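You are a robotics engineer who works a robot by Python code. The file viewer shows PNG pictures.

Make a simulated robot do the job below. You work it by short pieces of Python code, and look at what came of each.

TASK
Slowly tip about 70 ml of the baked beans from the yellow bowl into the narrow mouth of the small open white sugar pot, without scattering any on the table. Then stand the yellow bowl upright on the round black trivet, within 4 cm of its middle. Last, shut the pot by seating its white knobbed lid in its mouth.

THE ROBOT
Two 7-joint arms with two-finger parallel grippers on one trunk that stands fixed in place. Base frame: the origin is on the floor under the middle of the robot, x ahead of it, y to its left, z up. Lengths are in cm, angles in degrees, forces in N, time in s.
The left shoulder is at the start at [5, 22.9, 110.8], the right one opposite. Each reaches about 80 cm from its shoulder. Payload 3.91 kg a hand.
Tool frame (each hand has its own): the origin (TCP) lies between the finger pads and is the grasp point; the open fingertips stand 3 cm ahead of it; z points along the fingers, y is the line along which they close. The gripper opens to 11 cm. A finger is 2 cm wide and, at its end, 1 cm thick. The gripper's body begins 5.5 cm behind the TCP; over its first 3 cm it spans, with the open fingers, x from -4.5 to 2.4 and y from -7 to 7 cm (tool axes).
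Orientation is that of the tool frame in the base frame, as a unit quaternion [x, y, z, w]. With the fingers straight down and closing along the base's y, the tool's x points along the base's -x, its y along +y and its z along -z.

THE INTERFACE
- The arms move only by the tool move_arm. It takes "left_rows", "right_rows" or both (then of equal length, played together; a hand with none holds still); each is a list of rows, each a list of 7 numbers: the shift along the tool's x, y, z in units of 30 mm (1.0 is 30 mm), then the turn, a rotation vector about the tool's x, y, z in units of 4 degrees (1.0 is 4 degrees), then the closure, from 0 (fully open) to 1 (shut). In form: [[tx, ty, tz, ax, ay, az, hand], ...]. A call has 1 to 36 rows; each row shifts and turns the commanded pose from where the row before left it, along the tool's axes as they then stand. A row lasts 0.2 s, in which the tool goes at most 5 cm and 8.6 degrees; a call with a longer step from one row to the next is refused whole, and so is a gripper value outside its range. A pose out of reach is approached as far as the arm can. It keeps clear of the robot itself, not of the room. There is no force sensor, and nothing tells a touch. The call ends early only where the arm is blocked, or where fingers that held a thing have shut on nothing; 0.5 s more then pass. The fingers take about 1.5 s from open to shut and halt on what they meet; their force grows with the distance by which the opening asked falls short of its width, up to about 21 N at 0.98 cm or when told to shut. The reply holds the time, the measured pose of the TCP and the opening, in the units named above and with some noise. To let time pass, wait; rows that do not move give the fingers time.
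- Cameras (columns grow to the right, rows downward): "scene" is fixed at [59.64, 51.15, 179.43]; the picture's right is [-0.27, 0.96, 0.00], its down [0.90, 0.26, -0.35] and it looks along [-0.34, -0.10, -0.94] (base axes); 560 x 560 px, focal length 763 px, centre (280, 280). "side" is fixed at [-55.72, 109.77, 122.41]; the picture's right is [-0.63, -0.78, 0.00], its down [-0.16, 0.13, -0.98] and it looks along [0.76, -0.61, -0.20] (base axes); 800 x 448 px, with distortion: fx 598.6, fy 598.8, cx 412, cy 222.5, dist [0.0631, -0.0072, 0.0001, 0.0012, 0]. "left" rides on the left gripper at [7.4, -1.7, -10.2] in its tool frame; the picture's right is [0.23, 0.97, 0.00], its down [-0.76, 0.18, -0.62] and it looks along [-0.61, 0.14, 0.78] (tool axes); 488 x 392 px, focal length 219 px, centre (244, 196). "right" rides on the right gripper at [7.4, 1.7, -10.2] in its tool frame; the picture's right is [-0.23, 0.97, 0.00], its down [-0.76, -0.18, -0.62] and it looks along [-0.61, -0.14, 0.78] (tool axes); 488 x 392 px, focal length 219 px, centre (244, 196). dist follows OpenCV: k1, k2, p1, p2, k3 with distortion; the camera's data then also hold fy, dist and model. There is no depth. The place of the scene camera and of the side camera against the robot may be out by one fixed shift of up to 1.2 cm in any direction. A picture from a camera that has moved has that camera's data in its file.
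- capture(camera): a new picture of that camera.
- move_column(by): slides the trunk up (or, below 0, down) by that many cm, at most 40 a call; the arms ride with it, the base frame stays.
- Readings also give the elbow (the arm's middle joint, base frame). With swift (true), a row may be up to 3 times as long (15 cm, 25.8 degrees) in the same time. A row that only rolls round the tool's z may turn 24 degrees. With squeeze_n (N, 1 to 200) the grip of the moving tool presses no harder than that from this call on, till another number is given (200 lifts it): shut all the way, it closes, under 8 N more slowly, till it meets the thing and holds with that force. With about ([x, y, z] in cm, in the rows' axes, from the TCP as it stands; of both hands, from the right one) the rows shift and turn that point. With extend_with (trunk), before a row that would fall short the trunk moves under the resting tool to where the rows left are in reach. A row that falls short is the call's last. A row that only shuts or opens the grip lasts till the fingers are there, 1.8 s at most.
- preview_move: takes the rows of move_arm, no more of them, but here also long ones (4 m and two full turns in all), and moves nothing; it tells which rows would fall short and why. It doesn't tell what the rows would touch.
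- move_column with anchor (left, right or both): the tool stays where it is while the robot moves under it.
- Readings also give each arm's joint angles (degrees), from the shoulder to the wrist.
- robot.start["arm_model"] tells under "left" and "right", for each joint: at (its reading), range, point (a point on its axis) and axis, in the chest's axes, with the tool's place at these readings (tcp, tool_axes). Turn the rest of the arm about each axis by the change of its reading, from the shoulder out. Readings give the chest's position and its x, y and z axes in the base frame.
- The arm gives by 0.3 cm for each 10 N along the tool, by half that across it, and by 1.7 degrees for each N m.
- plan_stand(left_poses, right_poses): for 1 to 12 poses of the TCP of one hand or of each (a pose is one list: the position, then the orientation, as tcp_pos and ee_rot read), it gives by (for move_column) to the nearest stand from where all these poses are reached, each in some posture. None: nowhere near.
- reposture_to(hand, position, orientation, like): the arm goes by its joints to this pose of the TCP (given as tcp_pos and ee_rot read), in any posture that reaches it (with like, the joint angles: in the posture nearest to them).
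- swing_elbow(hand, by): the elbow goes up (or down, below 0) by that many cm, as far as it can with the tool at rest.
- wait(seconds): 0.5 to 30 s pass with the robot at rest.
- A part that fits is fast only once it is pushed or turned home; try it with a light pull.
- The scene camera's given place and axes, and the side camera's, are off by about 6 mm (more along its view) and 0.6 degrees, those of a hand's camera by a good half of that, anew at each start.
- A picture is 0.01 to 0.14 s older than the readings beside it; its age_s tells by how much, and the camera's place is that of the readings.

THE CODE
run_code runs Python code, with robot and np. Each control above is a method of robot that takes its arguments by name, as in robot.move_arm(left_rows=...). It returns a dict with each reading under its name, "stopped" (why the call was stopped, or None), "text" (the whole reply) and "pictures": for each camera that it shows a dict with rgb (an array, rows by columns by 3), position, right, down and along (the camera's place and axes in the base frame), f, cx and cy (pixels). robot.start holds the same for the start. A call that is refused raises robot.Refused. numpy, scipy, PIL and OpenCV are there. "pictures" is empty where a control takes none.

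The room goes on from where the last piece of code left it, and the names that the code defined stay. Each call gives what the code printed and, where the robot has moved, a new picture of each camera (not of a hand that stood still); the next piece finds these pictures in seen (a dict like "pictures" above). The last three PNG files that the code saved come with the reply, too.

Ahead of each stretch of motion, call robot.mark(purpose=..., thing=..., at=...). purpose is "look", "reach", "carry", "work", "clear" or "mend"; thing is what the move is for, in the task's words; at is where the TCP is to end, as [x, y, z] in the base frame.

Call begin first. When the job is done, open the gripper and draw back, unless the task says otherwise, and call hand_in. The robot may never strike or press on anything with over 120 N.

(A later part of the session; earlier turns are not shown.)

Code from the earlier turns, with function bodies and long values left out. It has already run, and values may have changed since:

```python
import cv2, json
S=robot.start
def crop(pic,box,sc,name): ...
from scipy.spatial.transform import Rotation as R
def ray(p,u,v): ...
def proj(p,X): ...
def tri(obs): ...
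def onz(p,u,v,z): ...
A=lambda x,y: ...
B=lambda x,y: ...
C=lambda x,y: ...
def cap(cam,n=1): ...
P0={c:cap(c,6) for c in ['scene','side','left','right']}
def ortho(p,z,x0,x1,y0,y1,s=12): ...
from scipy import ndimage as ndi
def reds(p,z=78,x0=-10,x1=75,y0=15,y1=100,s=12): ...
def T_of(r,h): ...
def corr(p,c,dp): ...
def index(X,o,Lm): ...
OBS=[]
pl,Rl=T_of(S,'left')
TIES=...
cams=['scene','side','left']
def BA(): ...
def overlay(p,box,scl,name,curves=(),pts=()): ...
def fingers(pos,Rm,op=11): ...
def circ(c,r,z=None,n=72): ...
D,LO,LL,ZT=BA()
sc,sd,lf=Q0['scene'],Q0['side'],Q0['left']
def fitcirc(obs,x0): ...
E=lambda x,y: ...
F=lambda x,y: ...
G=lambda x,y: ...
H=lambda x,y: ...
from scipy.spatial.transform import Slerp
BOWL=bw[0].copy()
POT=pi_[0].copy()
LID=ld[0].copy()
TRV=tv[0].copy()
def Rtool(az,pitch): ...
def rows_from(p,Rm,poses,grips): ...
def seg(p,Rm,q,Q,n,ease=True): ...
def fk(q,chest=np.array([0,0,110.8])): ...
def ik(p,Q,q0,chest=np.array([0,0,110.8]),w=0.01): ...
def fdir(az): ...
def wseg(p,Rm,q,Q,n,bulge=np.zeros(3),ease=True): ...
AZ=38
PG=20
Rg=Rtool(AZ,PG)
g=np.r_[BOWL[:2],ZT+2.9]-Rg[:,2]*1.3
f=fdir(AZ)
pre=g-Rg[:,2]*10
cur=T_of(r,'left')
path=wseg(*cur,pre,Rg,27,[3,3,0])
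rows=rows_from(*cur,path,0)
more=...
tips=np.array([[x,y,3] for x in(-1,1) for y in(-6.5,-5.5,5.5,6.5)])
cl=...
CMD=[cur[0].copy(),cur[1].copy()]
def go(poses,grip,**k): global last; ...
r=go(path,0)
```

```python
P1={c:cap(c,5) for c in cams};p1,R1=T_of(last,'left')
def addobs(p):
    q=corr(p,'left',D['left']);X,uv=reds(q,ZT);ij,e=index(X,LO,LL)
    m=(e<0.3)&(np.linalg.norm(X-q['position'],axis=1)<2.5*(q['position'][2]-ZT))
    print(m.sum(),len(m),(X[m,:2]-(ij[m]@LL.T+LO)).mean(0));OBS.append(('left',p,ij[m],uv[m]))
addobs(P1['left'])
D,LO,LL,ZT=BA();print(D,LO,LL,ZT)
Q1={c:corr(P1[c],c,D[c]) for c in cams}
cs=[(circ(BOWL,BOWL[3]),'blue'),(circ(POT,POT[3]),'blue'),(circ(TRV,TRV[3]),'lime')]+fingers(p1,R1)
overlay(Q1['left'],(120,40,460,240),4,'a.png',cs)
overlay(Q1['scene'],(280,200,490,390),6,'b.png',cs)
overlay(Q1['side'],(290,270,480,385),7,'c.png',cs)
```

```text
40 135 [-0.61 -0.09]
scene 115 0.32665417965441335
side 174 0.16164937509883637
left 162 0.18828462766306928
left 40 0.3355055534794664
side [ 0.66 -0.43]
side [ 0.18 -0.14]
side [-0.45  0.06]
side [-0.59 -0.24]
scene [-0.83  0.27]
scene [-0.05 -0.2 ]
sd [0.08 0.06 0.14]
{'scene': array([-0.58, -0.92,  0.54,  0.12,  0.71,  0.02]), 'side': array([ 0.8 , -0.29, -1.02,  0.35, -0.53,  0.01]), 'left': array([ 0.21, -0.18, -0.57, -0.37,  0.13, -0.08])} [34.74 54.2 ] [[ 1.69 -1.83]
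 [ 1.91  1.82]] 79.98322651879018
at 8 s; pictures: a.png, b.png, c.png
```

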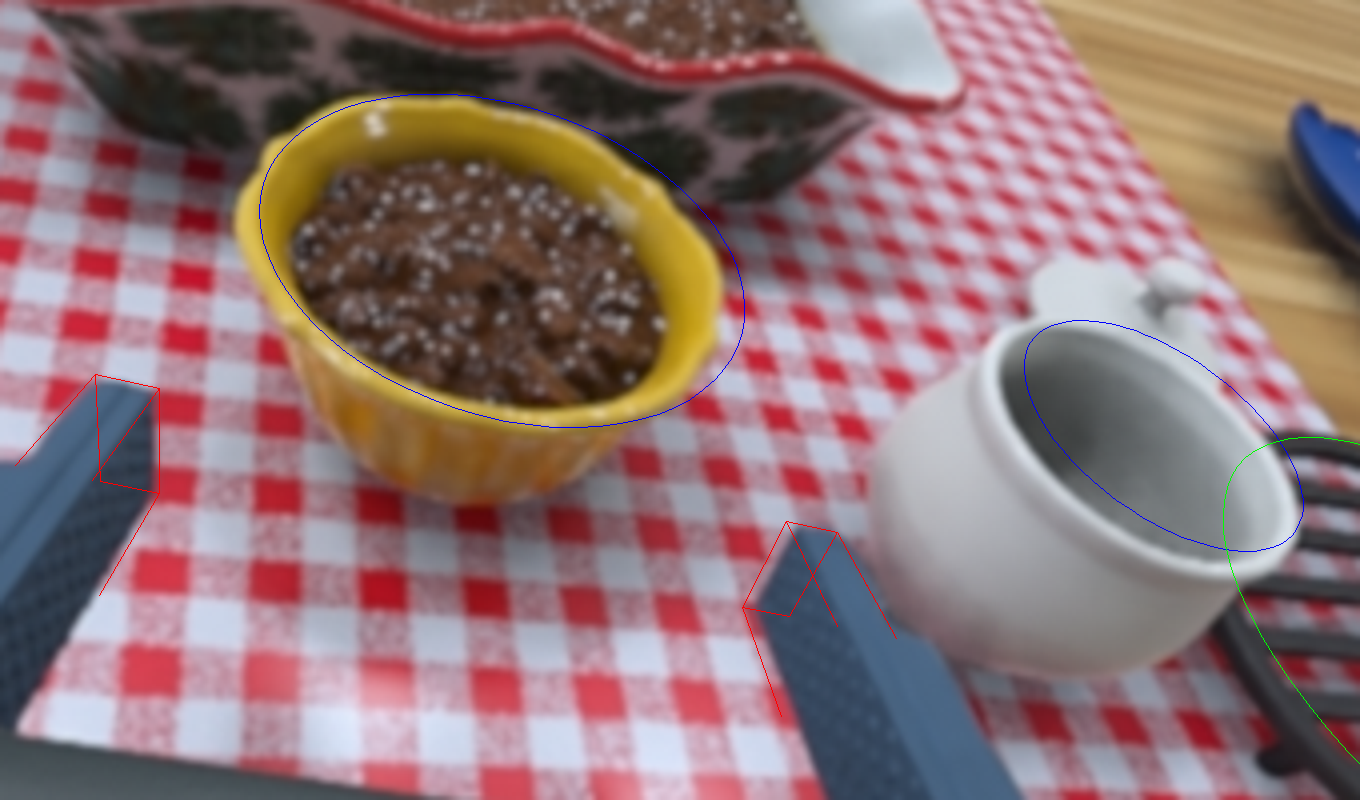

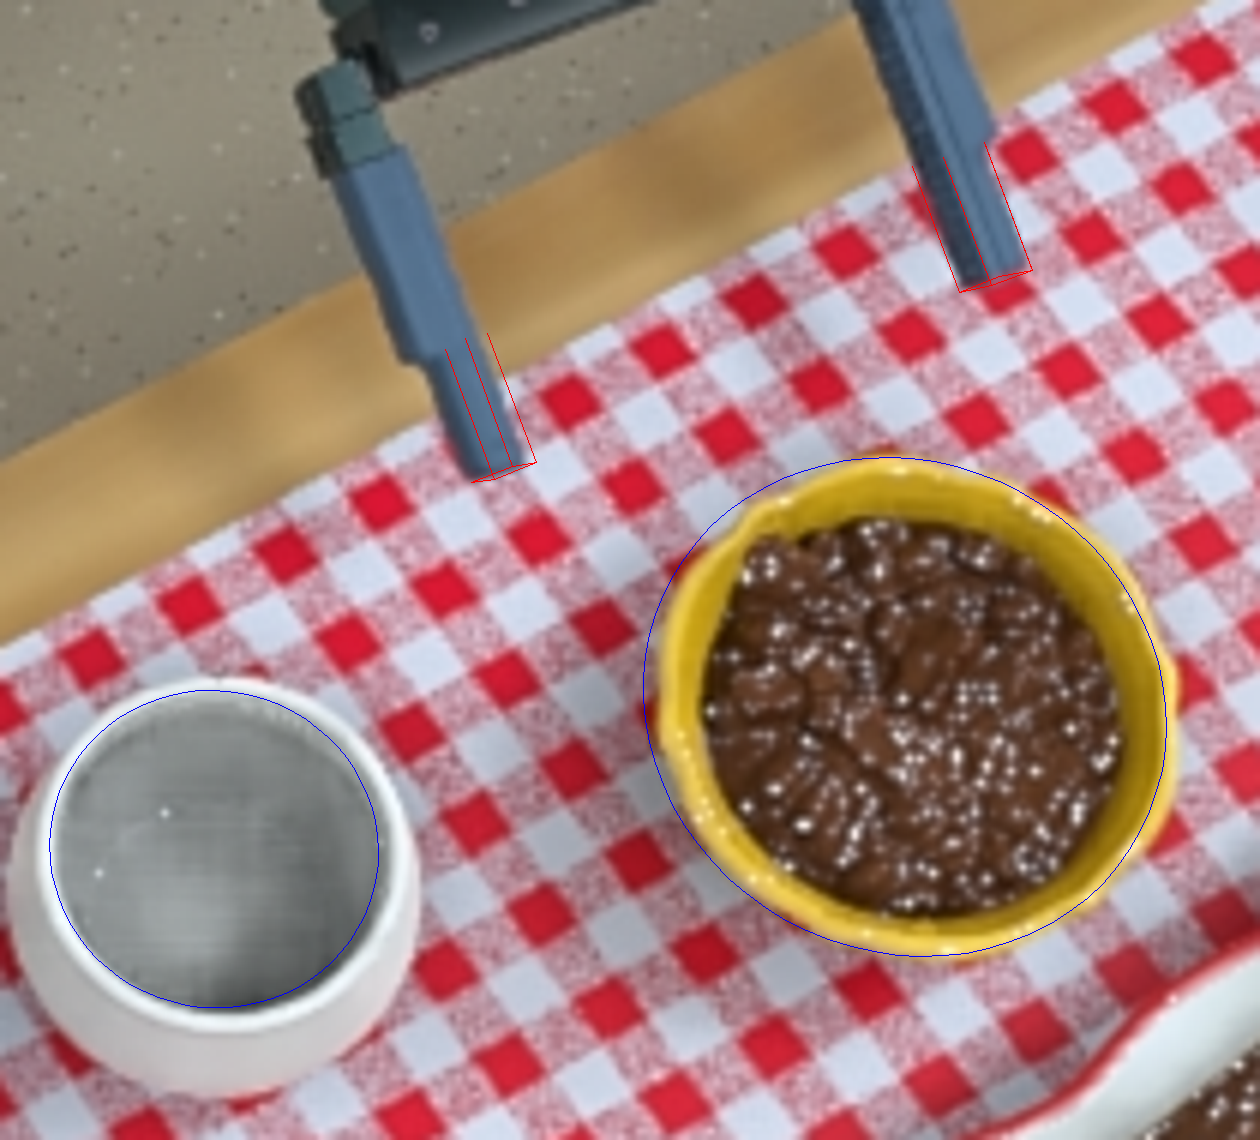

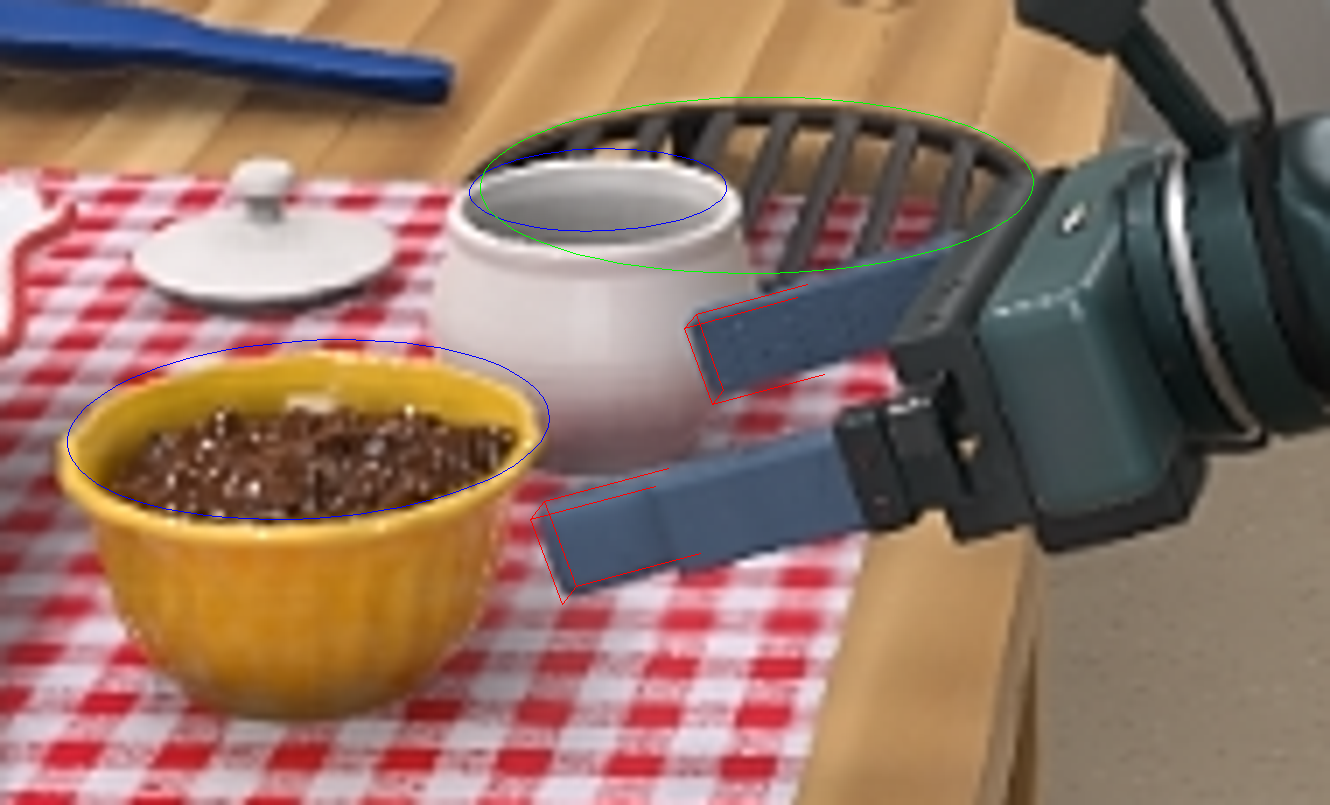

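```python
OBS.pop();addobs(P1['left'])
TIES+= [('scene',p1+R1@[0,-6,3],(280+496/6,200+472/6)),('scene',p1+R1@[0,6,3],(280+995/6,200+280/6)),('side',p1+R1@[0,6,3],(290+556/7,270+549/7)),('side',p1+R1@[0,-6,3],(290+704/7,270+355/7))]
D,LO,LL,ZT=BA();print(D,LO,LL,ZT)
def refit():
    global sc,sd,lf,BOWL,POT,POTO,LID,TRV,KNOB
    sc,sd,lf=[corr(P0[c],c,D[c]) for c in cams];l1=corr(P1['left'],'left',D['left']);J=lambda x,y:(l1,120+x/4,40+y/4)
    BOWL,e=fitcirc([E(*q) for q in [(480,98),(690,145),(870,280),(960,480),(945,680),(830,845),(600,937),(380,903),(200,775),(100,560),(125,350),(260,180)]]+[F(*q) for q in [(88,330),(230,190),(420,135),(600,113),(850,138),(1058,285),(950,415),(750,485),(500,497),(250,465)]]+[J(*q) for q in [(237,220),(275,137),(420,94),(560,122),(665,187),(724,290),(690,378),(540,428),(380,398),(280,322)]],[24.2,62,85.8,5.5]);print('bowl',BOWL,e)
    POTO,e=fitcirc([A(*q) for q in [(310,253),(400,290),(433,375),(400,452),(315,490),(220,455),(185,365),(220,287)]]+[G(*q) for q in [(484,182),(560,128),(680,113),(800,128),(866,178),(800,225),(670,243),(550,228)]],[31.8,48.5,86.7,4]);print('pot out',POTO,e)
    POT,e=fitcirc([A(*q) for q in [(420,375),(390,441),(315,474),(231,444),(199,365),(230,297)]]+[G(*q) for q in [(503,182),(846,175),(790,208),(670,223),(560,212)]]+[J(*q) for q in [(1000,375),(1065,324),(1180,368),(1280,510),(1220,560),(1080,500)]],[31.8,48.5,86.7,3.5]);print('pot in',POT,e)
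    LID,e=fitcirc([H(*q) for q in [(890,723),(1000,770),(1046,885),(1000,995),(890,1043),(778,995),(734,880),(780,768)]]+[G(*q) for q in [(78,240),(150,192),(340,185),(418,228),(350,280),(240,296),(130,280)]],[48,49,81.2,4]);print('lid',LID,e)
    TRV,e=fitcirc([H(*q) for q in [(450,172),(685,268),(782,500),(685,730),(450,827),(215,735),(118,500),(215,272)]]+[G(*q) for q in [(880,48),(1100,70),(1238,150),(1130,245),(900,280),(650,75)]],[41.5,35.8,82,8.5]);print('trivet',TRV,e)
    KNOB=tri([H(892,871),G(248,140),J(1178,280)]);print('knob',KNOB)
refit()
Q1={c:corr(P1[c],c,D[c]) for c in cams}
print('bowl rim centre in tool',R1.T@(BOWL[:3]-p1))
prof=[(0,2.7),(0.5,3.25),(1,3.7),(2,4.35),(3,4.7),(4,4.92),(4.7,5.1),(5.5,5.6)]
g=np.r_[BOWL[:2],ZT+2.95]-Rg[:,2]*1.3;print(g)
def longf(pos,Rm,op):
    return [(pos+np.array([[1,s*op/2,-4],[1,s*op/2,3],[-1,s*op/2,3],[-1,s*op/2,-4]])@Rm.T,'red') for s in (1,-1)]
box=lambda pos,Rm:[(pos+np.array([[-4.5,y,z] for y,z in[(2,-5.5),(-2,-5.5),(-2,-10),(2,-10),(2,-5.5)]])@Rm.T,'lime')]
cs=[(circ(BOWL,r,ZT+h),'blue') for h,r in prof]+longf(g,Rg,9.9)
overlay(Q1['left'],(160,50,320,180),7,'a.png',cs)
overlay(Q1['side'],(290,270,480,385),7,'c.png',cs+box(p1,R1))
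```

```text
83 134 [-0.03  0.03]
scene 115 0.3266288987785745
side 174 0.16157625038730994
left 162 0.1881500593238476
left 83 0.6901088127828001
side [ 0.78 -0.43]
side [ 0.19 -0.13]
side [-0.54  0.07]
side [-0.75 -0.22]
scene [-0.93  0.19]
scene [ 0.06 -0.17]
scene [ 83.   -32.03]
scene [-82.04  31.85]
side [ 21.37 -27.4 ]
side [-21.24  27.85]
sd [0.08 0.06 0.13]
{'scene': array([-0.59, -0.93,  0.41,  0.1 ,  0.72,  0.04]), 'side': array([ 0.74, -0.26, -1.22,  0.35, -0.5 ,  0.01]), 'left': array([ 0.19, -0.19, -0.55, -0.4 ,  0.11, -0.04])} [34.77 54.22] [[ 1.69 -1.83]
 [ 1.91  1.82]] 79.91113806342568
bowl [24.27 62.45 85.57  5.69] 0.7346596213287665
pot out [31.86 48.8  86.4   3.93] 0.33944246063581784
pot in [31.79 48.82 86.53  3.51] 0.4159106051022607
lid [48.14 49.56 80.84  3.92] 0.22390139650414956
trivet [41.79 36.02 81.57  8.56] 0.4768747742992223
knob (array([48.15, 49.54, 83.15]), [0.02, 0.02, 0.04])
bowl rim centre in tool [ 2.34 -0.27 10.8 ]
[23.31 61.7  83.31]
at 8 s; pictures: a.png, c.png
```

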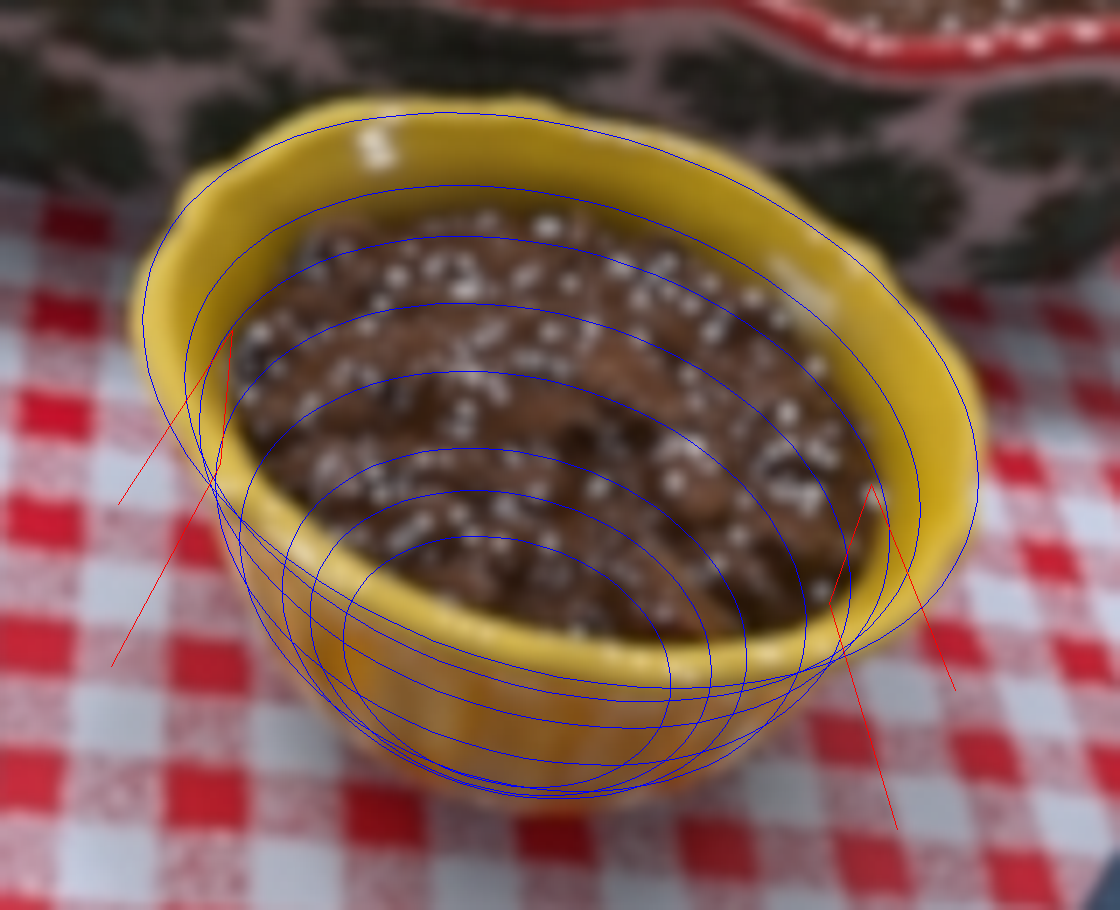

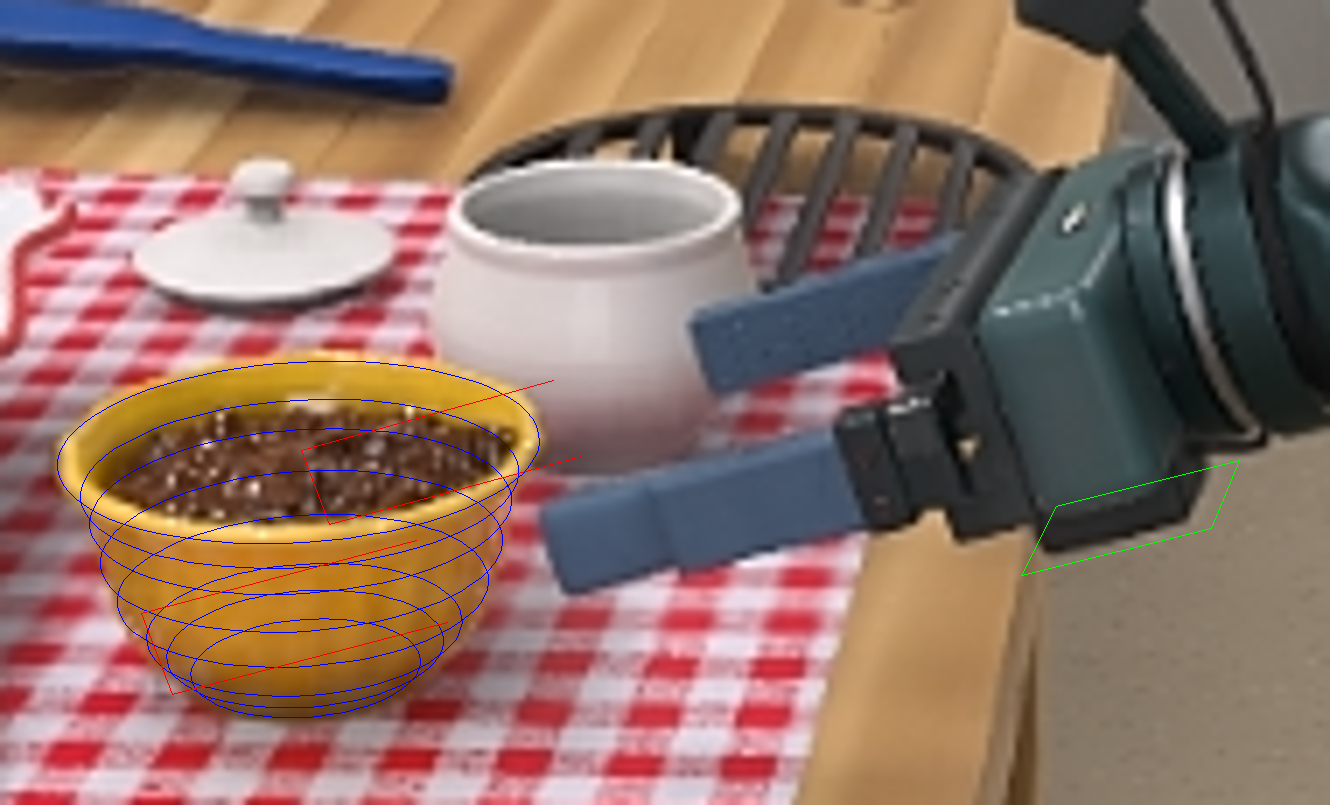

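```python
TIES=TIES[:6]+[('scene',p1+R1@[0,6,3],(280+496/6,200+472/6)),('scene',p1+R1@[0,-6,3],(280+995/6,200+280/6)),('side',p1+R1@[0,-6,3],(290+556/7,270+549/7)),('side',p1+R1@[0,6,3],(290+704/7,270+355/7))]
D,LO,LL,ZT=BA();print(D,LO,LL,ZT);refit()
def camM(p):
    M=np.stack([p['right'],p['down'],p['along']],1);U,_,Vt=np.linalg.svd(M);return U@Vt
RC=R.from_matrix([Rl.T@camM(P0['left']),R1.T@camM(P1['left'])]).mean().as_matrix()
print(Rl.T@(P0['left']['position']-pl),R1.T@(P1['left']['position']-p1))
def tool(p):
    M=camM(p)@RC.T;return p['position']-M@[7.4,-1.7,-10.2],M
pt,Mt=tool(P1['left']);print('tcp by camera',pt,'cmd',CMD[0],tool(P0['left'])[0])
CMD[0]=CMD[0]+(pt-CMD[0])
g=np.r_[BOWL[:2],ZT+2.95]-Rg[:,2]*1.35;print(g)
assert np.linalg.norm(g-[23.3,61.7,83.3])<0.4
robot.mark(purpose='reach',thing='yellow bowl',at=[float(v) for v in g])
mid=g-Rg[:,2]*6
path=seg(CMD[0],CMD[1],mid,Rg,4,False)+[(g-Rg[:,2]*s,Rg) for s in (4.7,3.4,2.3,1.4,0.7,0.2,0)]
r=go(path,0)
P2={c:cap(c,4) for c in cams};Q2={c:corr(P2[c],c,D[c]) for c in cams};print(tool(P2['left'])[0])
cs=[(circ(BOWL,BOWL[3]),'blue')]
overlay(Q2['left'],(60,40,440,300),3,'a.png',cs)
overlay(Q2['scene'],(340,220,500,380),6,'b.png',cs)
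overlay(Q2['side'],(290,290,440,390),7,'c.png',cs)
```

```text
scene 115 0.3267989164702056
side 174 0.16158509398509002
left 162 0.18809617975713708
left 83 0.6902647256911821
side [ 0.78 -0.51]
side [ 0.21 -0.21]
side [-0.5 -0. ]
side [-0.69 -0.29]
scene [-0.96  0.24]
scene [-0.08 -0.18]
scene [ 1.09 -0.09]
scene [-0.16  0.02]
side [-0.13  0.14]
side [0.22 0.31]
sd [0.05 0.05 0.07]
{'scene': array([-0.6 , -0.95,  0.47,  0.09,  0.73,  0.03]), 'side': array([ 0.74, -0.25, -1.18,  0.35, -0.51,  0.01]), 'left': array([ 0.19, -0.19, -0.55, -0.4 ,  0.11, -0.05])} [34.76 54.23] [[ 1.69 -1.83]
 [ 1.91  1.82]] 79.91699799511164
bowl [24.27 62.44 85.57  5.68] 0.7320242723756099
pot out [31.85 48.8  86.4   3.92] 0.3394456210744282
pot in [31.78 48.83 86.54  3.51] 0.41179515335689876
lid [48.12 49.56 80.84  3.93] 0.23515971489914297
trivet [41.77 36.04 81.57  8.56] 0.4836386739142463
knob (array([48.13, 49.55, 83.16]), [0.02, 0.02, 0.04])
[  7.42  -1.62 -10.04] [  7.46  -1.65 -10.11]
tcp by camera [15.91 55.53 87.1 ] cmd [16.07 55.47 87.12] [ 26.57  39.93 119.8 ]
[23.27 61.66 83.33]
t 10.8 stopped None pos [23.5  61.64 83.6 ] err [ 0.23 -0.02  0.27] rot err [ 0.01 -0.    0.07] open 11.0 q [19.0, 84.2, -103.0, 93.7, -46.3, -71.5, -11.6] elbow [6.38, 53.77, 120.06] chest [-0.01, 0.01, 124.73]
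[23.24 61.58 83.43]
at 11 s; pictures: scene, left, side, a.png, b.png, c.png
```

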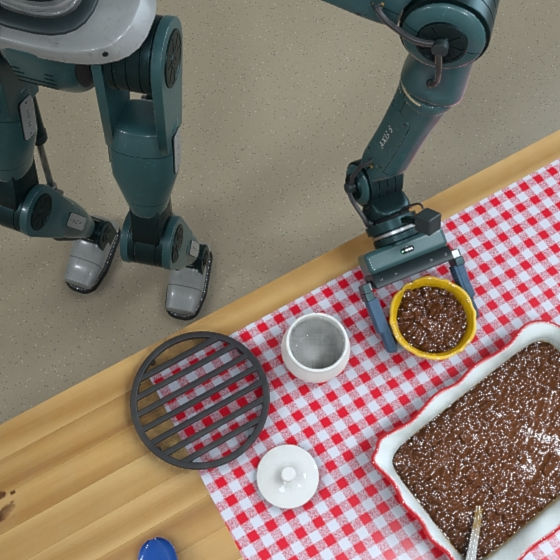

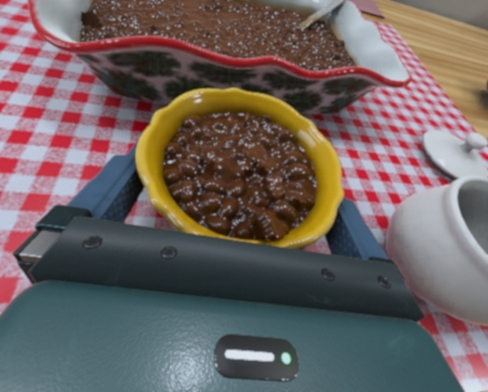

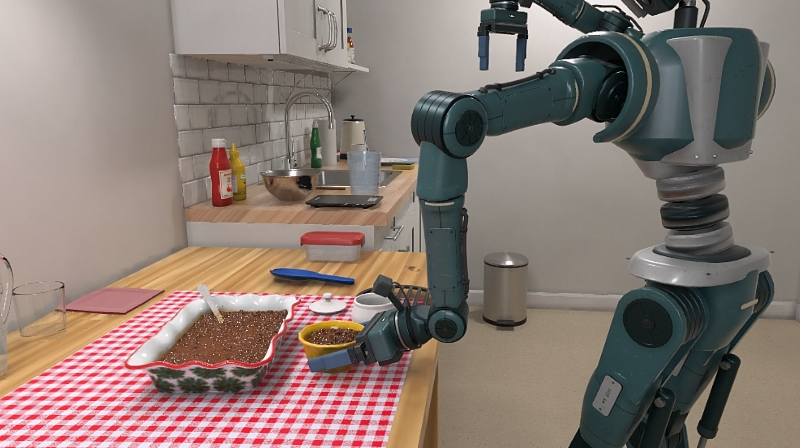

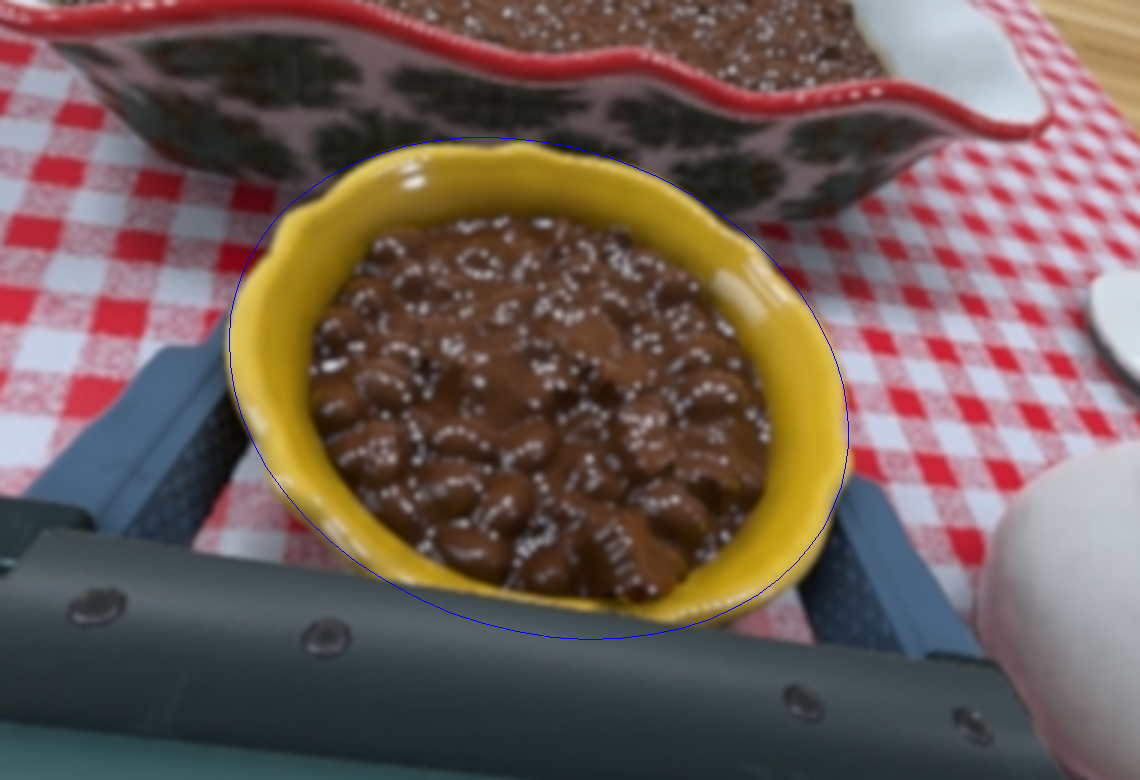

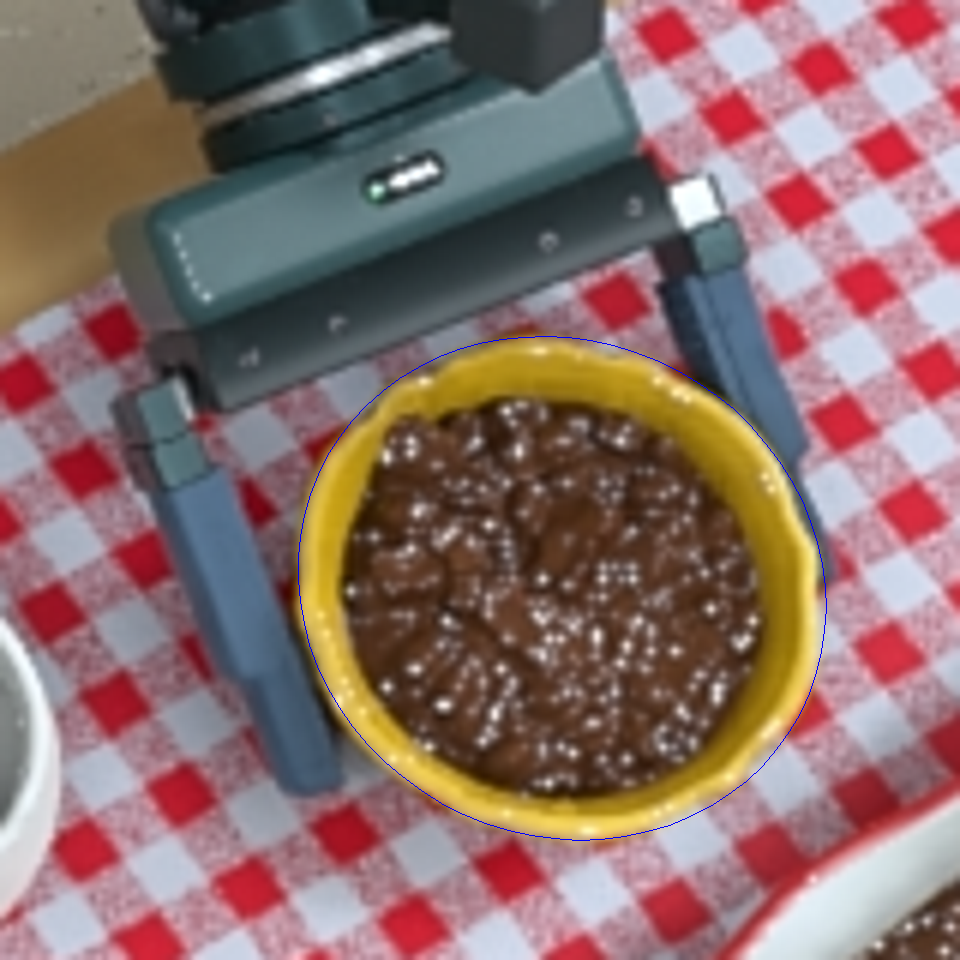

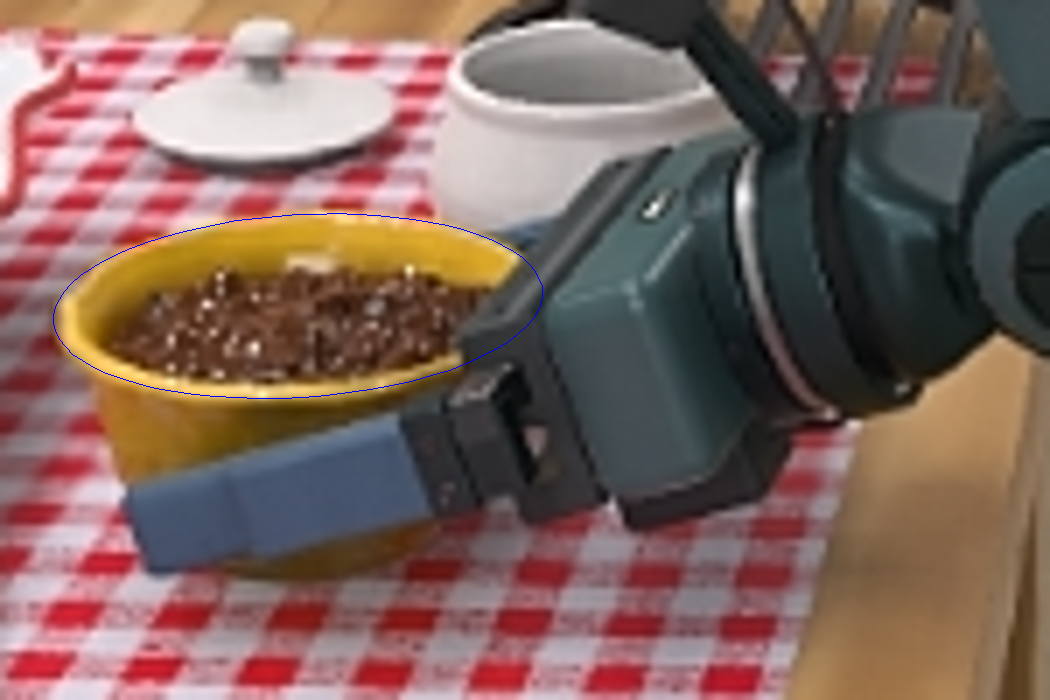

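```python
here=lambda:(CMD[0].copy(),CMD[1].copy())
r=go([here()]*3,[0.07,0.13,1.0])
def look(n=3,boxes=None,cs=()):
    Pn={c:cap(c,n) for c in cams};Qn={c:corr(Pn[c],c,D[c]) for c in cams};Qn['tool']=tool(Pn['left']);Qn['raw']=Pn
    print('tcp by camera',Qn['tool'][0],'cmd',CMD[0])
    if boxes:
        for c,nm in zip(['left','scene','side'],'abc'):
            if c in boxes: overlay(Qn[c],boxes[c][0],boxes[c][1],nm+'.png',cs)
    return Qn
Q3=look(3,dict(left=((60,40,440,300),3),scene=((340,220,500,380),6),side=((290,290,440,390),7)),[(circ(BOWL,BOWL[3]),'blue')])
```

```text
t 12.4 stopped None pos [23.49 61.67 83.58] err [0.22 0.01 0.25] rot err [0.18 0.06 0.19] open 9.65 q [19.1, 84.2, -103.0, 93.7, -46.2, -71.5, -11.8] elbow [6.38, 53.77, 120.06] chest [-0.01, 0.01, 124.73]
tcp by camera [23.35 61.65 83.45] cmd [23.27 61.66 83.33]
at 13 s; pictures: scene, left, side, a.png, b.png, c.png
```

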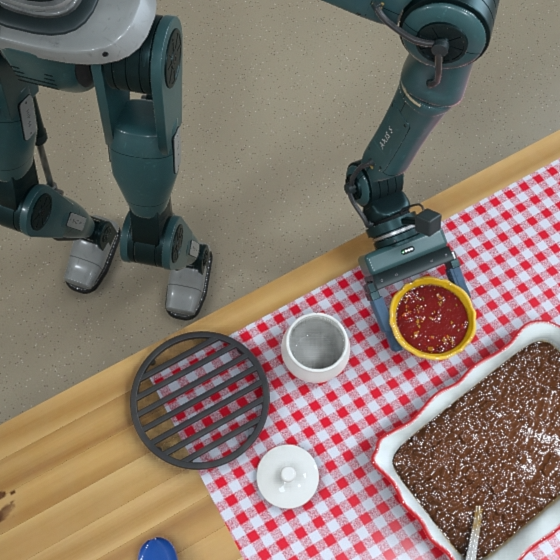

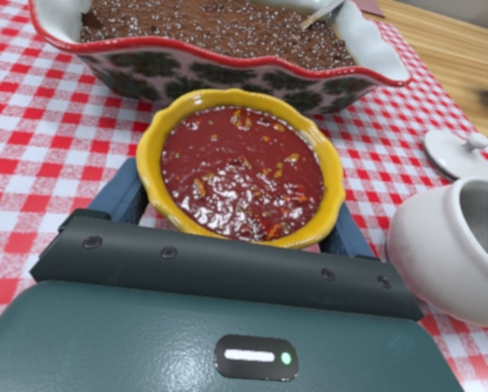

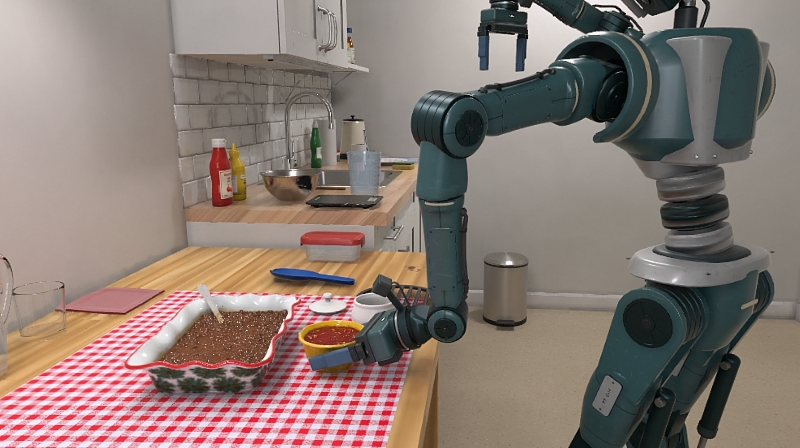

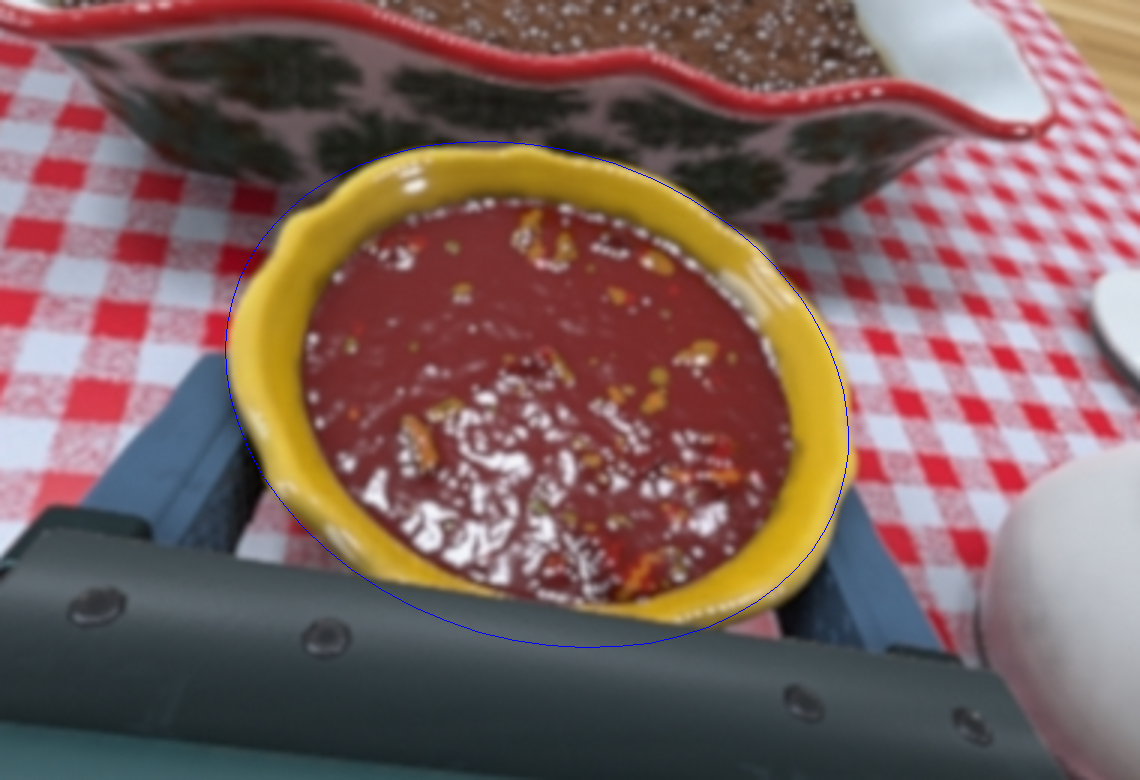

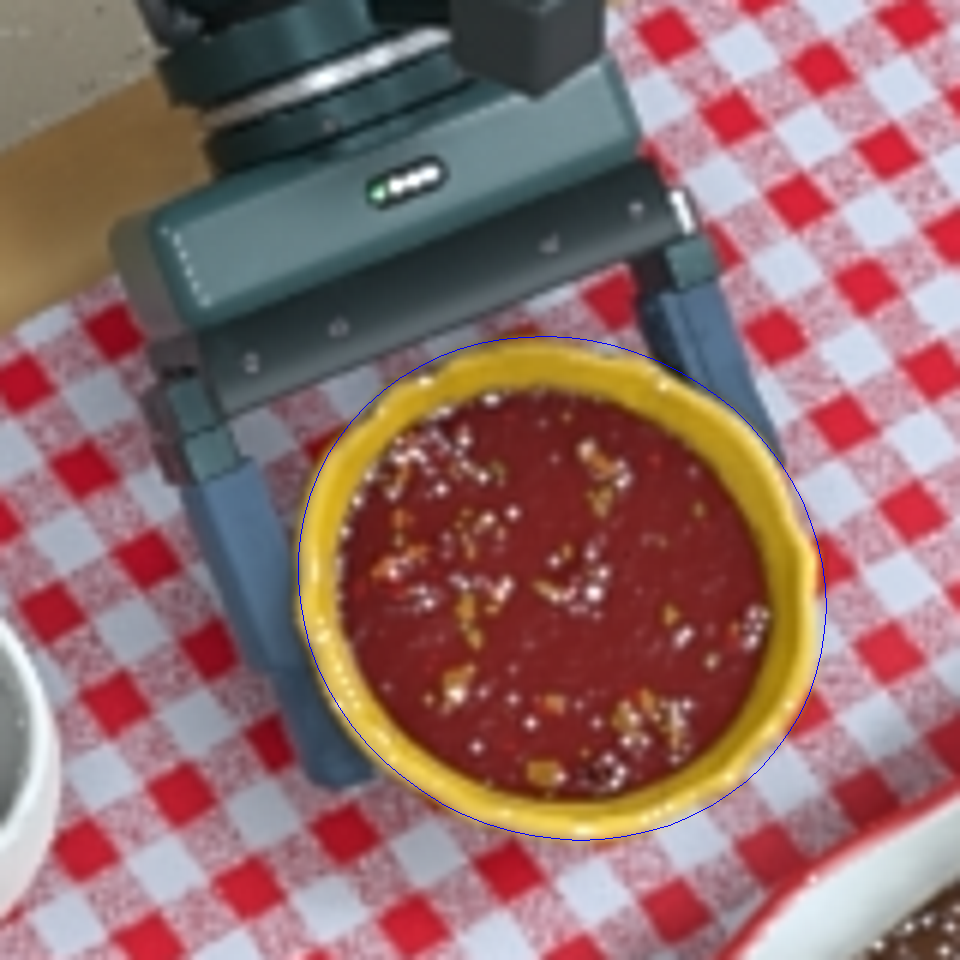

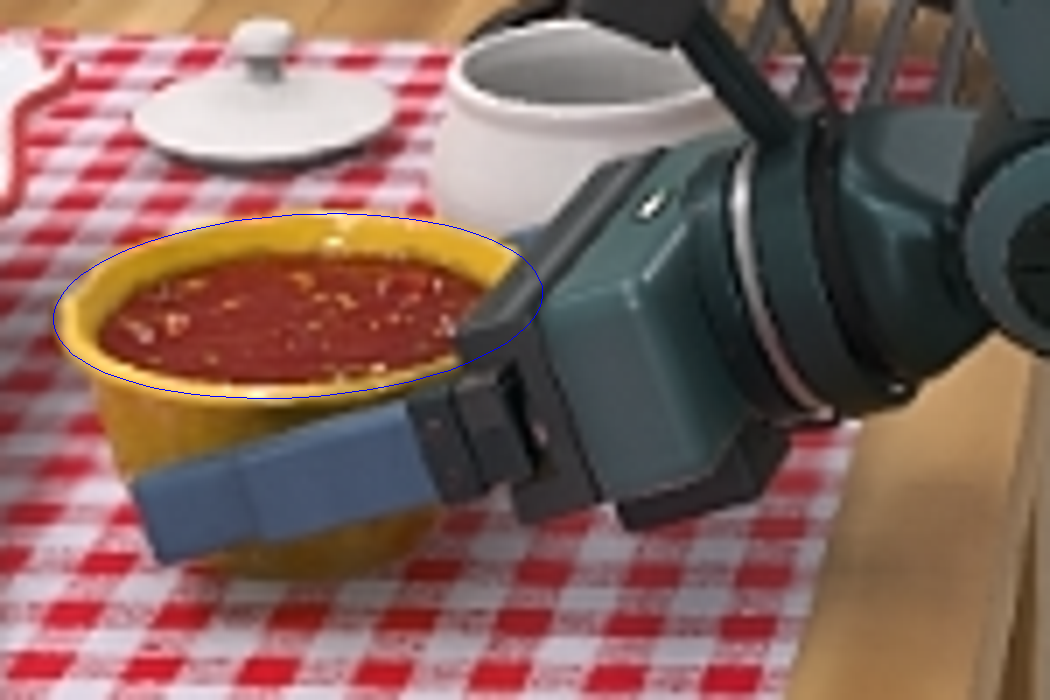

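```python
def edgepts(p,mask_fn,seed):
    im=p['rgb'].astype(float);m=mask_fn(im);lab,n=ndi.label(ndi.binary_opening(m,iterations=1));u,v=proj(p,seed)[0]
    ids,cnt=np.unique(lab[int(v)-4:int(v)+5,int(u)-8:int(u)+9],return_counts=True);cnt[ids==0]=0
    m=ndi.binary_fill_holes(lab==ids[np.argmax(cnt)]).astype(np.uint8)
    c=max(cv2.findContours(m,cv2.RETR_EXTERNAL,cv2.CHAIN_APPROX_NONE)[0],key=len);return cv2.convexHull(c)[:,0]+.5,m
K_=lambda x,y:(Q3['left'],60+x/3,40+y/3);L_=lambda x,y:(Q3['scene'],340+x/6,220+y/6);M_=lambda x,y:(Q3['side'],290+x/7,290+y/7)
LEV,e=fitcirc([K_(*q) for q in [(302,370),(330,272),(400,215),(500,198),(620,218),(730,290),(792,430),(760,540),(660,595),(400,545),(330,465)]]+[L_(*q) for q in [(540,388),(680,430),(772,590),(725,738),(580,800),(420,745),(336,580),(390,445)]]+[M_(*q) for q in [(99,335),(150,287),(230,262),(320,252),(420,260),(470,278)]],[24.3,62.4,84.5,4.8]);print(LEV,e)
RIM,e=fitcirc([K_(*q) for q in [(240,340),(290,225),(400,155),(520,150),(650,185),(760,255),(843,440),(805,570),(690,612),(385,570),(275,470)]]+[L_(*q) for q in [(540,350),(680,392),(805,560),(750,770),(580,825),(400,770),(310,580),(375,420)]]+[M_(*q) for q in [(68,320),(130,262),(230,228),(320,218),(440,228),(500,252),(260,390),(130,372),(400,375)]],[24.3,62.4,85.5,5.4]);print(RIM,e)
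inner=np.array([(0.45,0),(0.5,2.7),(1,3.35),(2,4.05),(3,4.42),(4,4.66),(LEV[2]-ZT,LEV[3]),(RIM[2]-ZT,RIM[3]-0.05)])
def vol(prof,z0,slope):
    hs=np.linspace(prof[0,0],prof[-1,0],400);r=np.maximum(np.interp(hs,*prof.T),1e-3)
    if slope<1e-6: a=np.pi*r*r*(hs<z0)
    else:
        d=np.clip((hs-z0)/slope/r,-1,1);a=r*r*(np.arccos(d)-d*np.sqrt(1-d*d))
    return a.sum()*(hs[1]-hs[0])
V0=vol(inner,LEV[2]-ZT,0);print('V0',V0)
for ph in range(6,32,2):
    s=np.tan(np.radians(ph));print(ph,round(V0-vol(inner,inner[-1,0]-s*inner[-1,1],s),1))
```

```text
[24.29 62.29 84.97  4.76] 0.7239547229745358
[24.31 62.39 85.6   5.5 ] 1.3839783301698867
V0 252.91740564037346
6 -5.2
8 8.7
10 22.5
12 36.2
14 49.7
16 63.2
18 76.5
20 89.7
22 102.7
24 115.5
26 127.9
28 140.1
30 151.8
at 13 s; pictures: none, as the robot has not moved
```

```python
pg,Mg=Q3['tool']
BC=np.array([24.29,62.40,ZT])   # bowl base centre
b_t=Mg.T@(BC-pg);Rb_t=Mg.T.copy()   # bowl pose in tool
HR=85.62-ZT
hold=np.r_[POT[:2]-f[:2]*5.8,87.3]-Rg@b_t
robot.mark(purpose='carry',thing='yellow bowl',at=[float(v) for v in hold])
r=go(seg(CMD[0],CMD[1],CMD[0]+[0,0,0.7],CMD[1],4),1)
def bowlcurves(T,lev=True):
    p,M=T;Rb=M@Rb_t;o=p+M@b_t
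    return [(o+circ([0,0,HR-0.05],5.68)@Rb.T,'blue'),(o+circ([0,0,0],2.75)@Rb.T,'cyan')]
Q4=look(3)
for c,nm,bx,s in [('left','a',(60,40,440,300),3),('side','c',(290,290,440,390),7)]: overlay(Q4[c],bx,s,nm+'.png',bowlcurves(Q4['tool']))
```

```text
t 13.7 stopped None pos [23.23 61.67 84.16] err [-0.04  0.01  0.13] rot err [-0.11  0.13  0.15] open 9.65 q [19.1, 85.7, -102.8, 95.4, -46.4, -71.3, -12.0] elbow [5.98, 53.62, 120.38] chest [0.0, 0.05, 124.73]
tcp by camera [23.1  61.79 84.07] cmd [23.27 61.66 84.03]
at 14 s; pictures: scene, left, side, a.png, c.png
```

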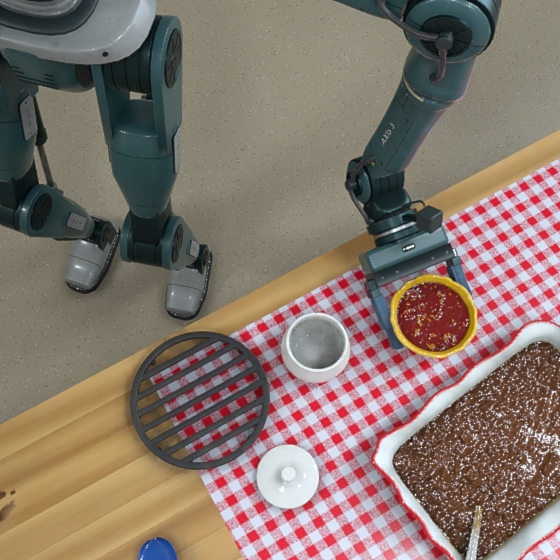

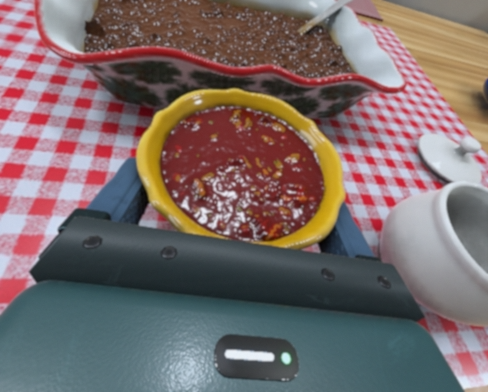

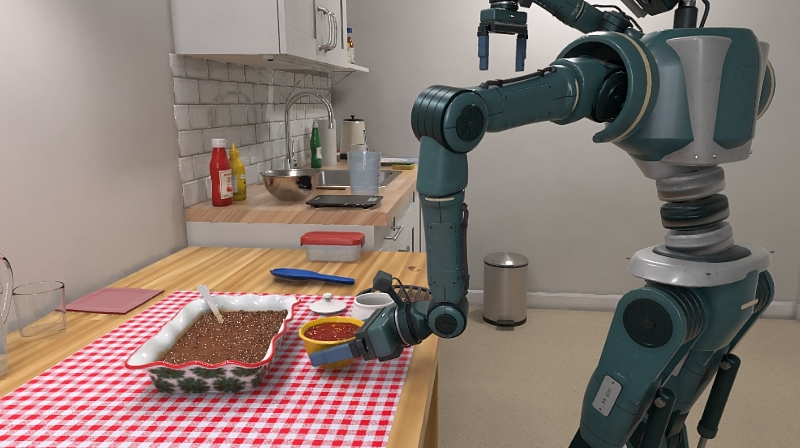

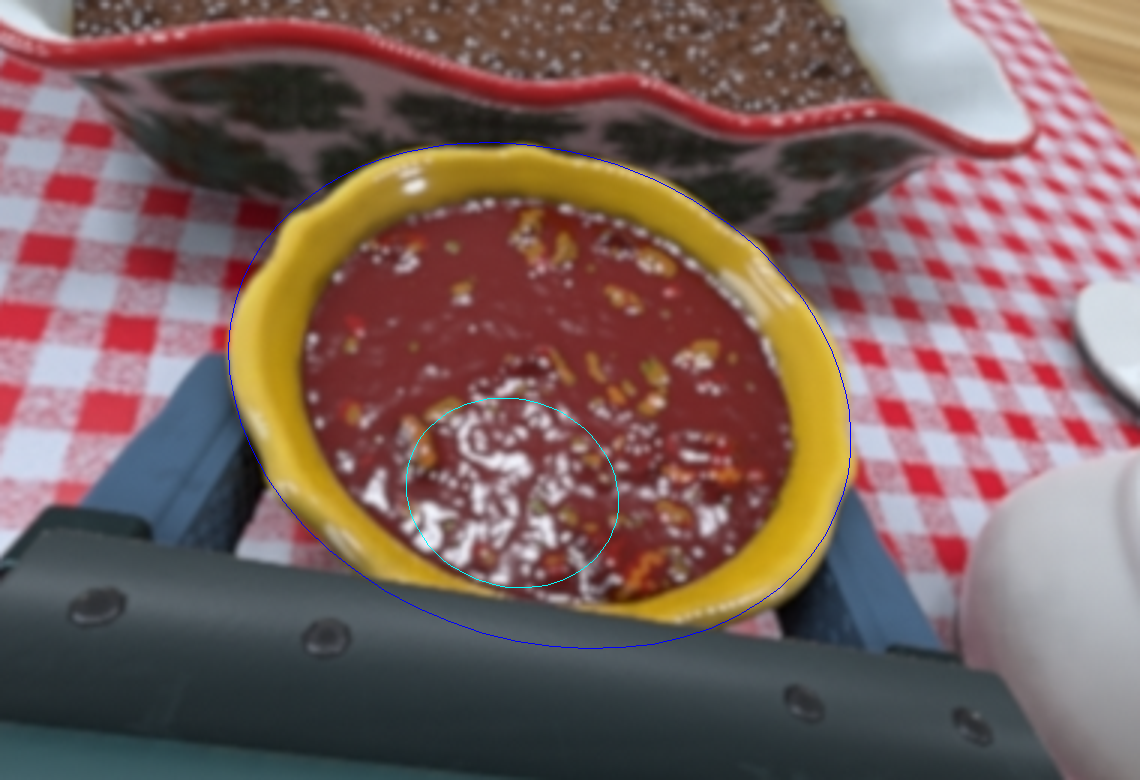

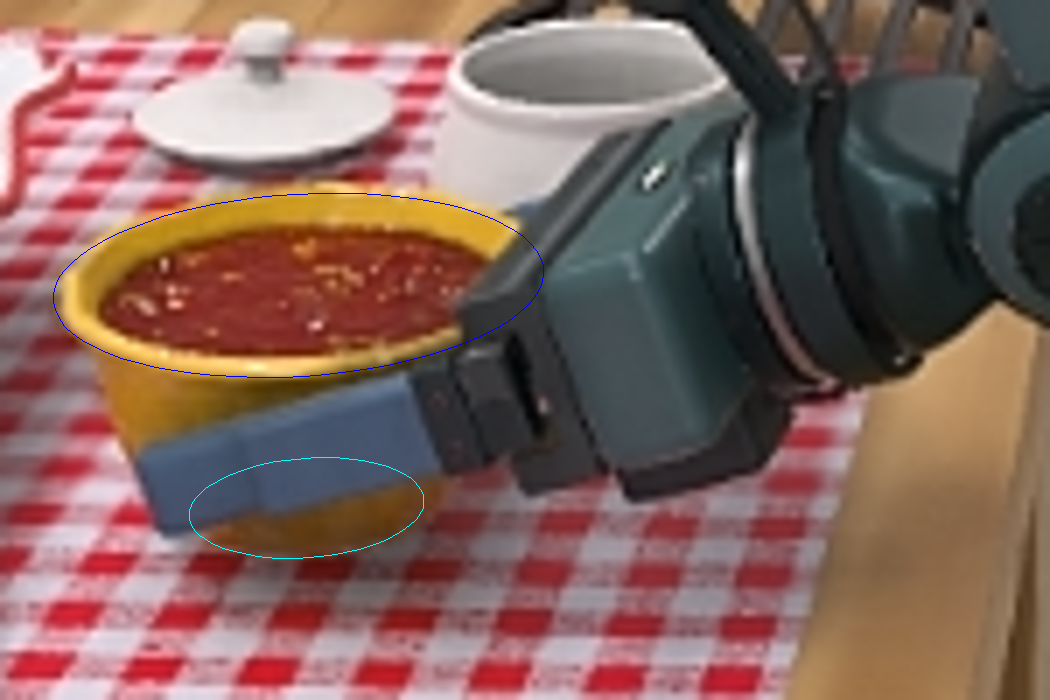

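```python
PC=(POT[:2]+POTO[:2])/2
b_t=Rg.T@(BC-g);Rb_t=Rg.T.copy()   # relative to the commanded pose
hold=np.r_[PC-f[:2]*6.0,87.3]-Rg@b_t
ss=lambda t:(lambda u:u*u*(3-2*u))(np.clip(t,0,1))
n=30;p0=CMD[0].copy();path=[]
for t in np.linspace(0,1,n+1)[1:]:
    path.append((np.r_[p0[:2]+(hold[:2]-p0[:2])*ss((t-0.3)/0.7),p0[2]+(hold[2]-p0[2])*ss(t/0.45)],Rg))
for p,M in path[8:20:2]: print(p,p+M@b_t,np.linalg.norm((p+M@b_t)[:2]-PC),(M.T@(np.r_[PC,86.5]-p)))
pv=robot.preview_move(left_rows=rows_from(*CMD,path+[(hold+[0,0,2],Rtool(AZ,60))],1))['text'];print(pv)
assert 'every row' in pv
robot.mark(purpose='carry',thing='yellow bowl',at=[float(v) for v in hold])
r=go(path,1)
Q5=look(3)
BX=dict(left=((100,60,380,270),4),scene=((220,240,380,400),6),side=((335,240,455,345),9))
def show(Q,extra=(),which=('left','scene','side')):
    for c,nm in zip(['left','scene','side'],'abc'):
        if c in which: overlay(Q[c],BX[c][0],BX[c][1],nm+'.png',list(extra))
show(Q5,bowlcurves(CMD)+[(np.array([np.r_[PC,86.5],np.r_[PC,93]]),'lime')])
```

```text
[23.27 61.66 88.98] [24.29 62.4  85.57] 15.530115325896078 [-2.73 15.39 -0.26]
[23.34 61.22 90.11] [24.36 61.96 86.7 ] 15.111148208171862 [-3.72 14.99  0.33]
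[23.54 60.02 90.68] [24.56 60.76 87.27] 13.976398980170902 [-4.06 13.93  1.08]
[23.83 58.24 90.71] [24.84 58.97 87.3 ] 12.320959579004086 [-3.79 12.34  1.9 ]
[24.18 56.05 90.71] [25.2  56.79 87.3 ] 10.360791547181147 [-3.42 10.4   2.91]
[24.57 53.64 90.71] [25.59 54.38 87.3 ] 8.349043619553596 [-3.02  8.26  4.01]
every row is in reach
t 20.0 stopped None pos [26.09 44.38 90.77] err [ 0.02 -0.    0.06] rot err [-0.1   0.03 -0.03] open 9.65 q [26.9, 82.4, -103.1, 128.2, -38.2, -94.0, -40.9] elbow [7.08, 53.43, 119.21] chest [-0.02, 0.0, 124.82]
tcp by camera [26.05 44.48 90.81] cmd [26.07 44.38 90.71]
at 20 s; pictures: scene, left, side, a.png, b.png, c.png
```

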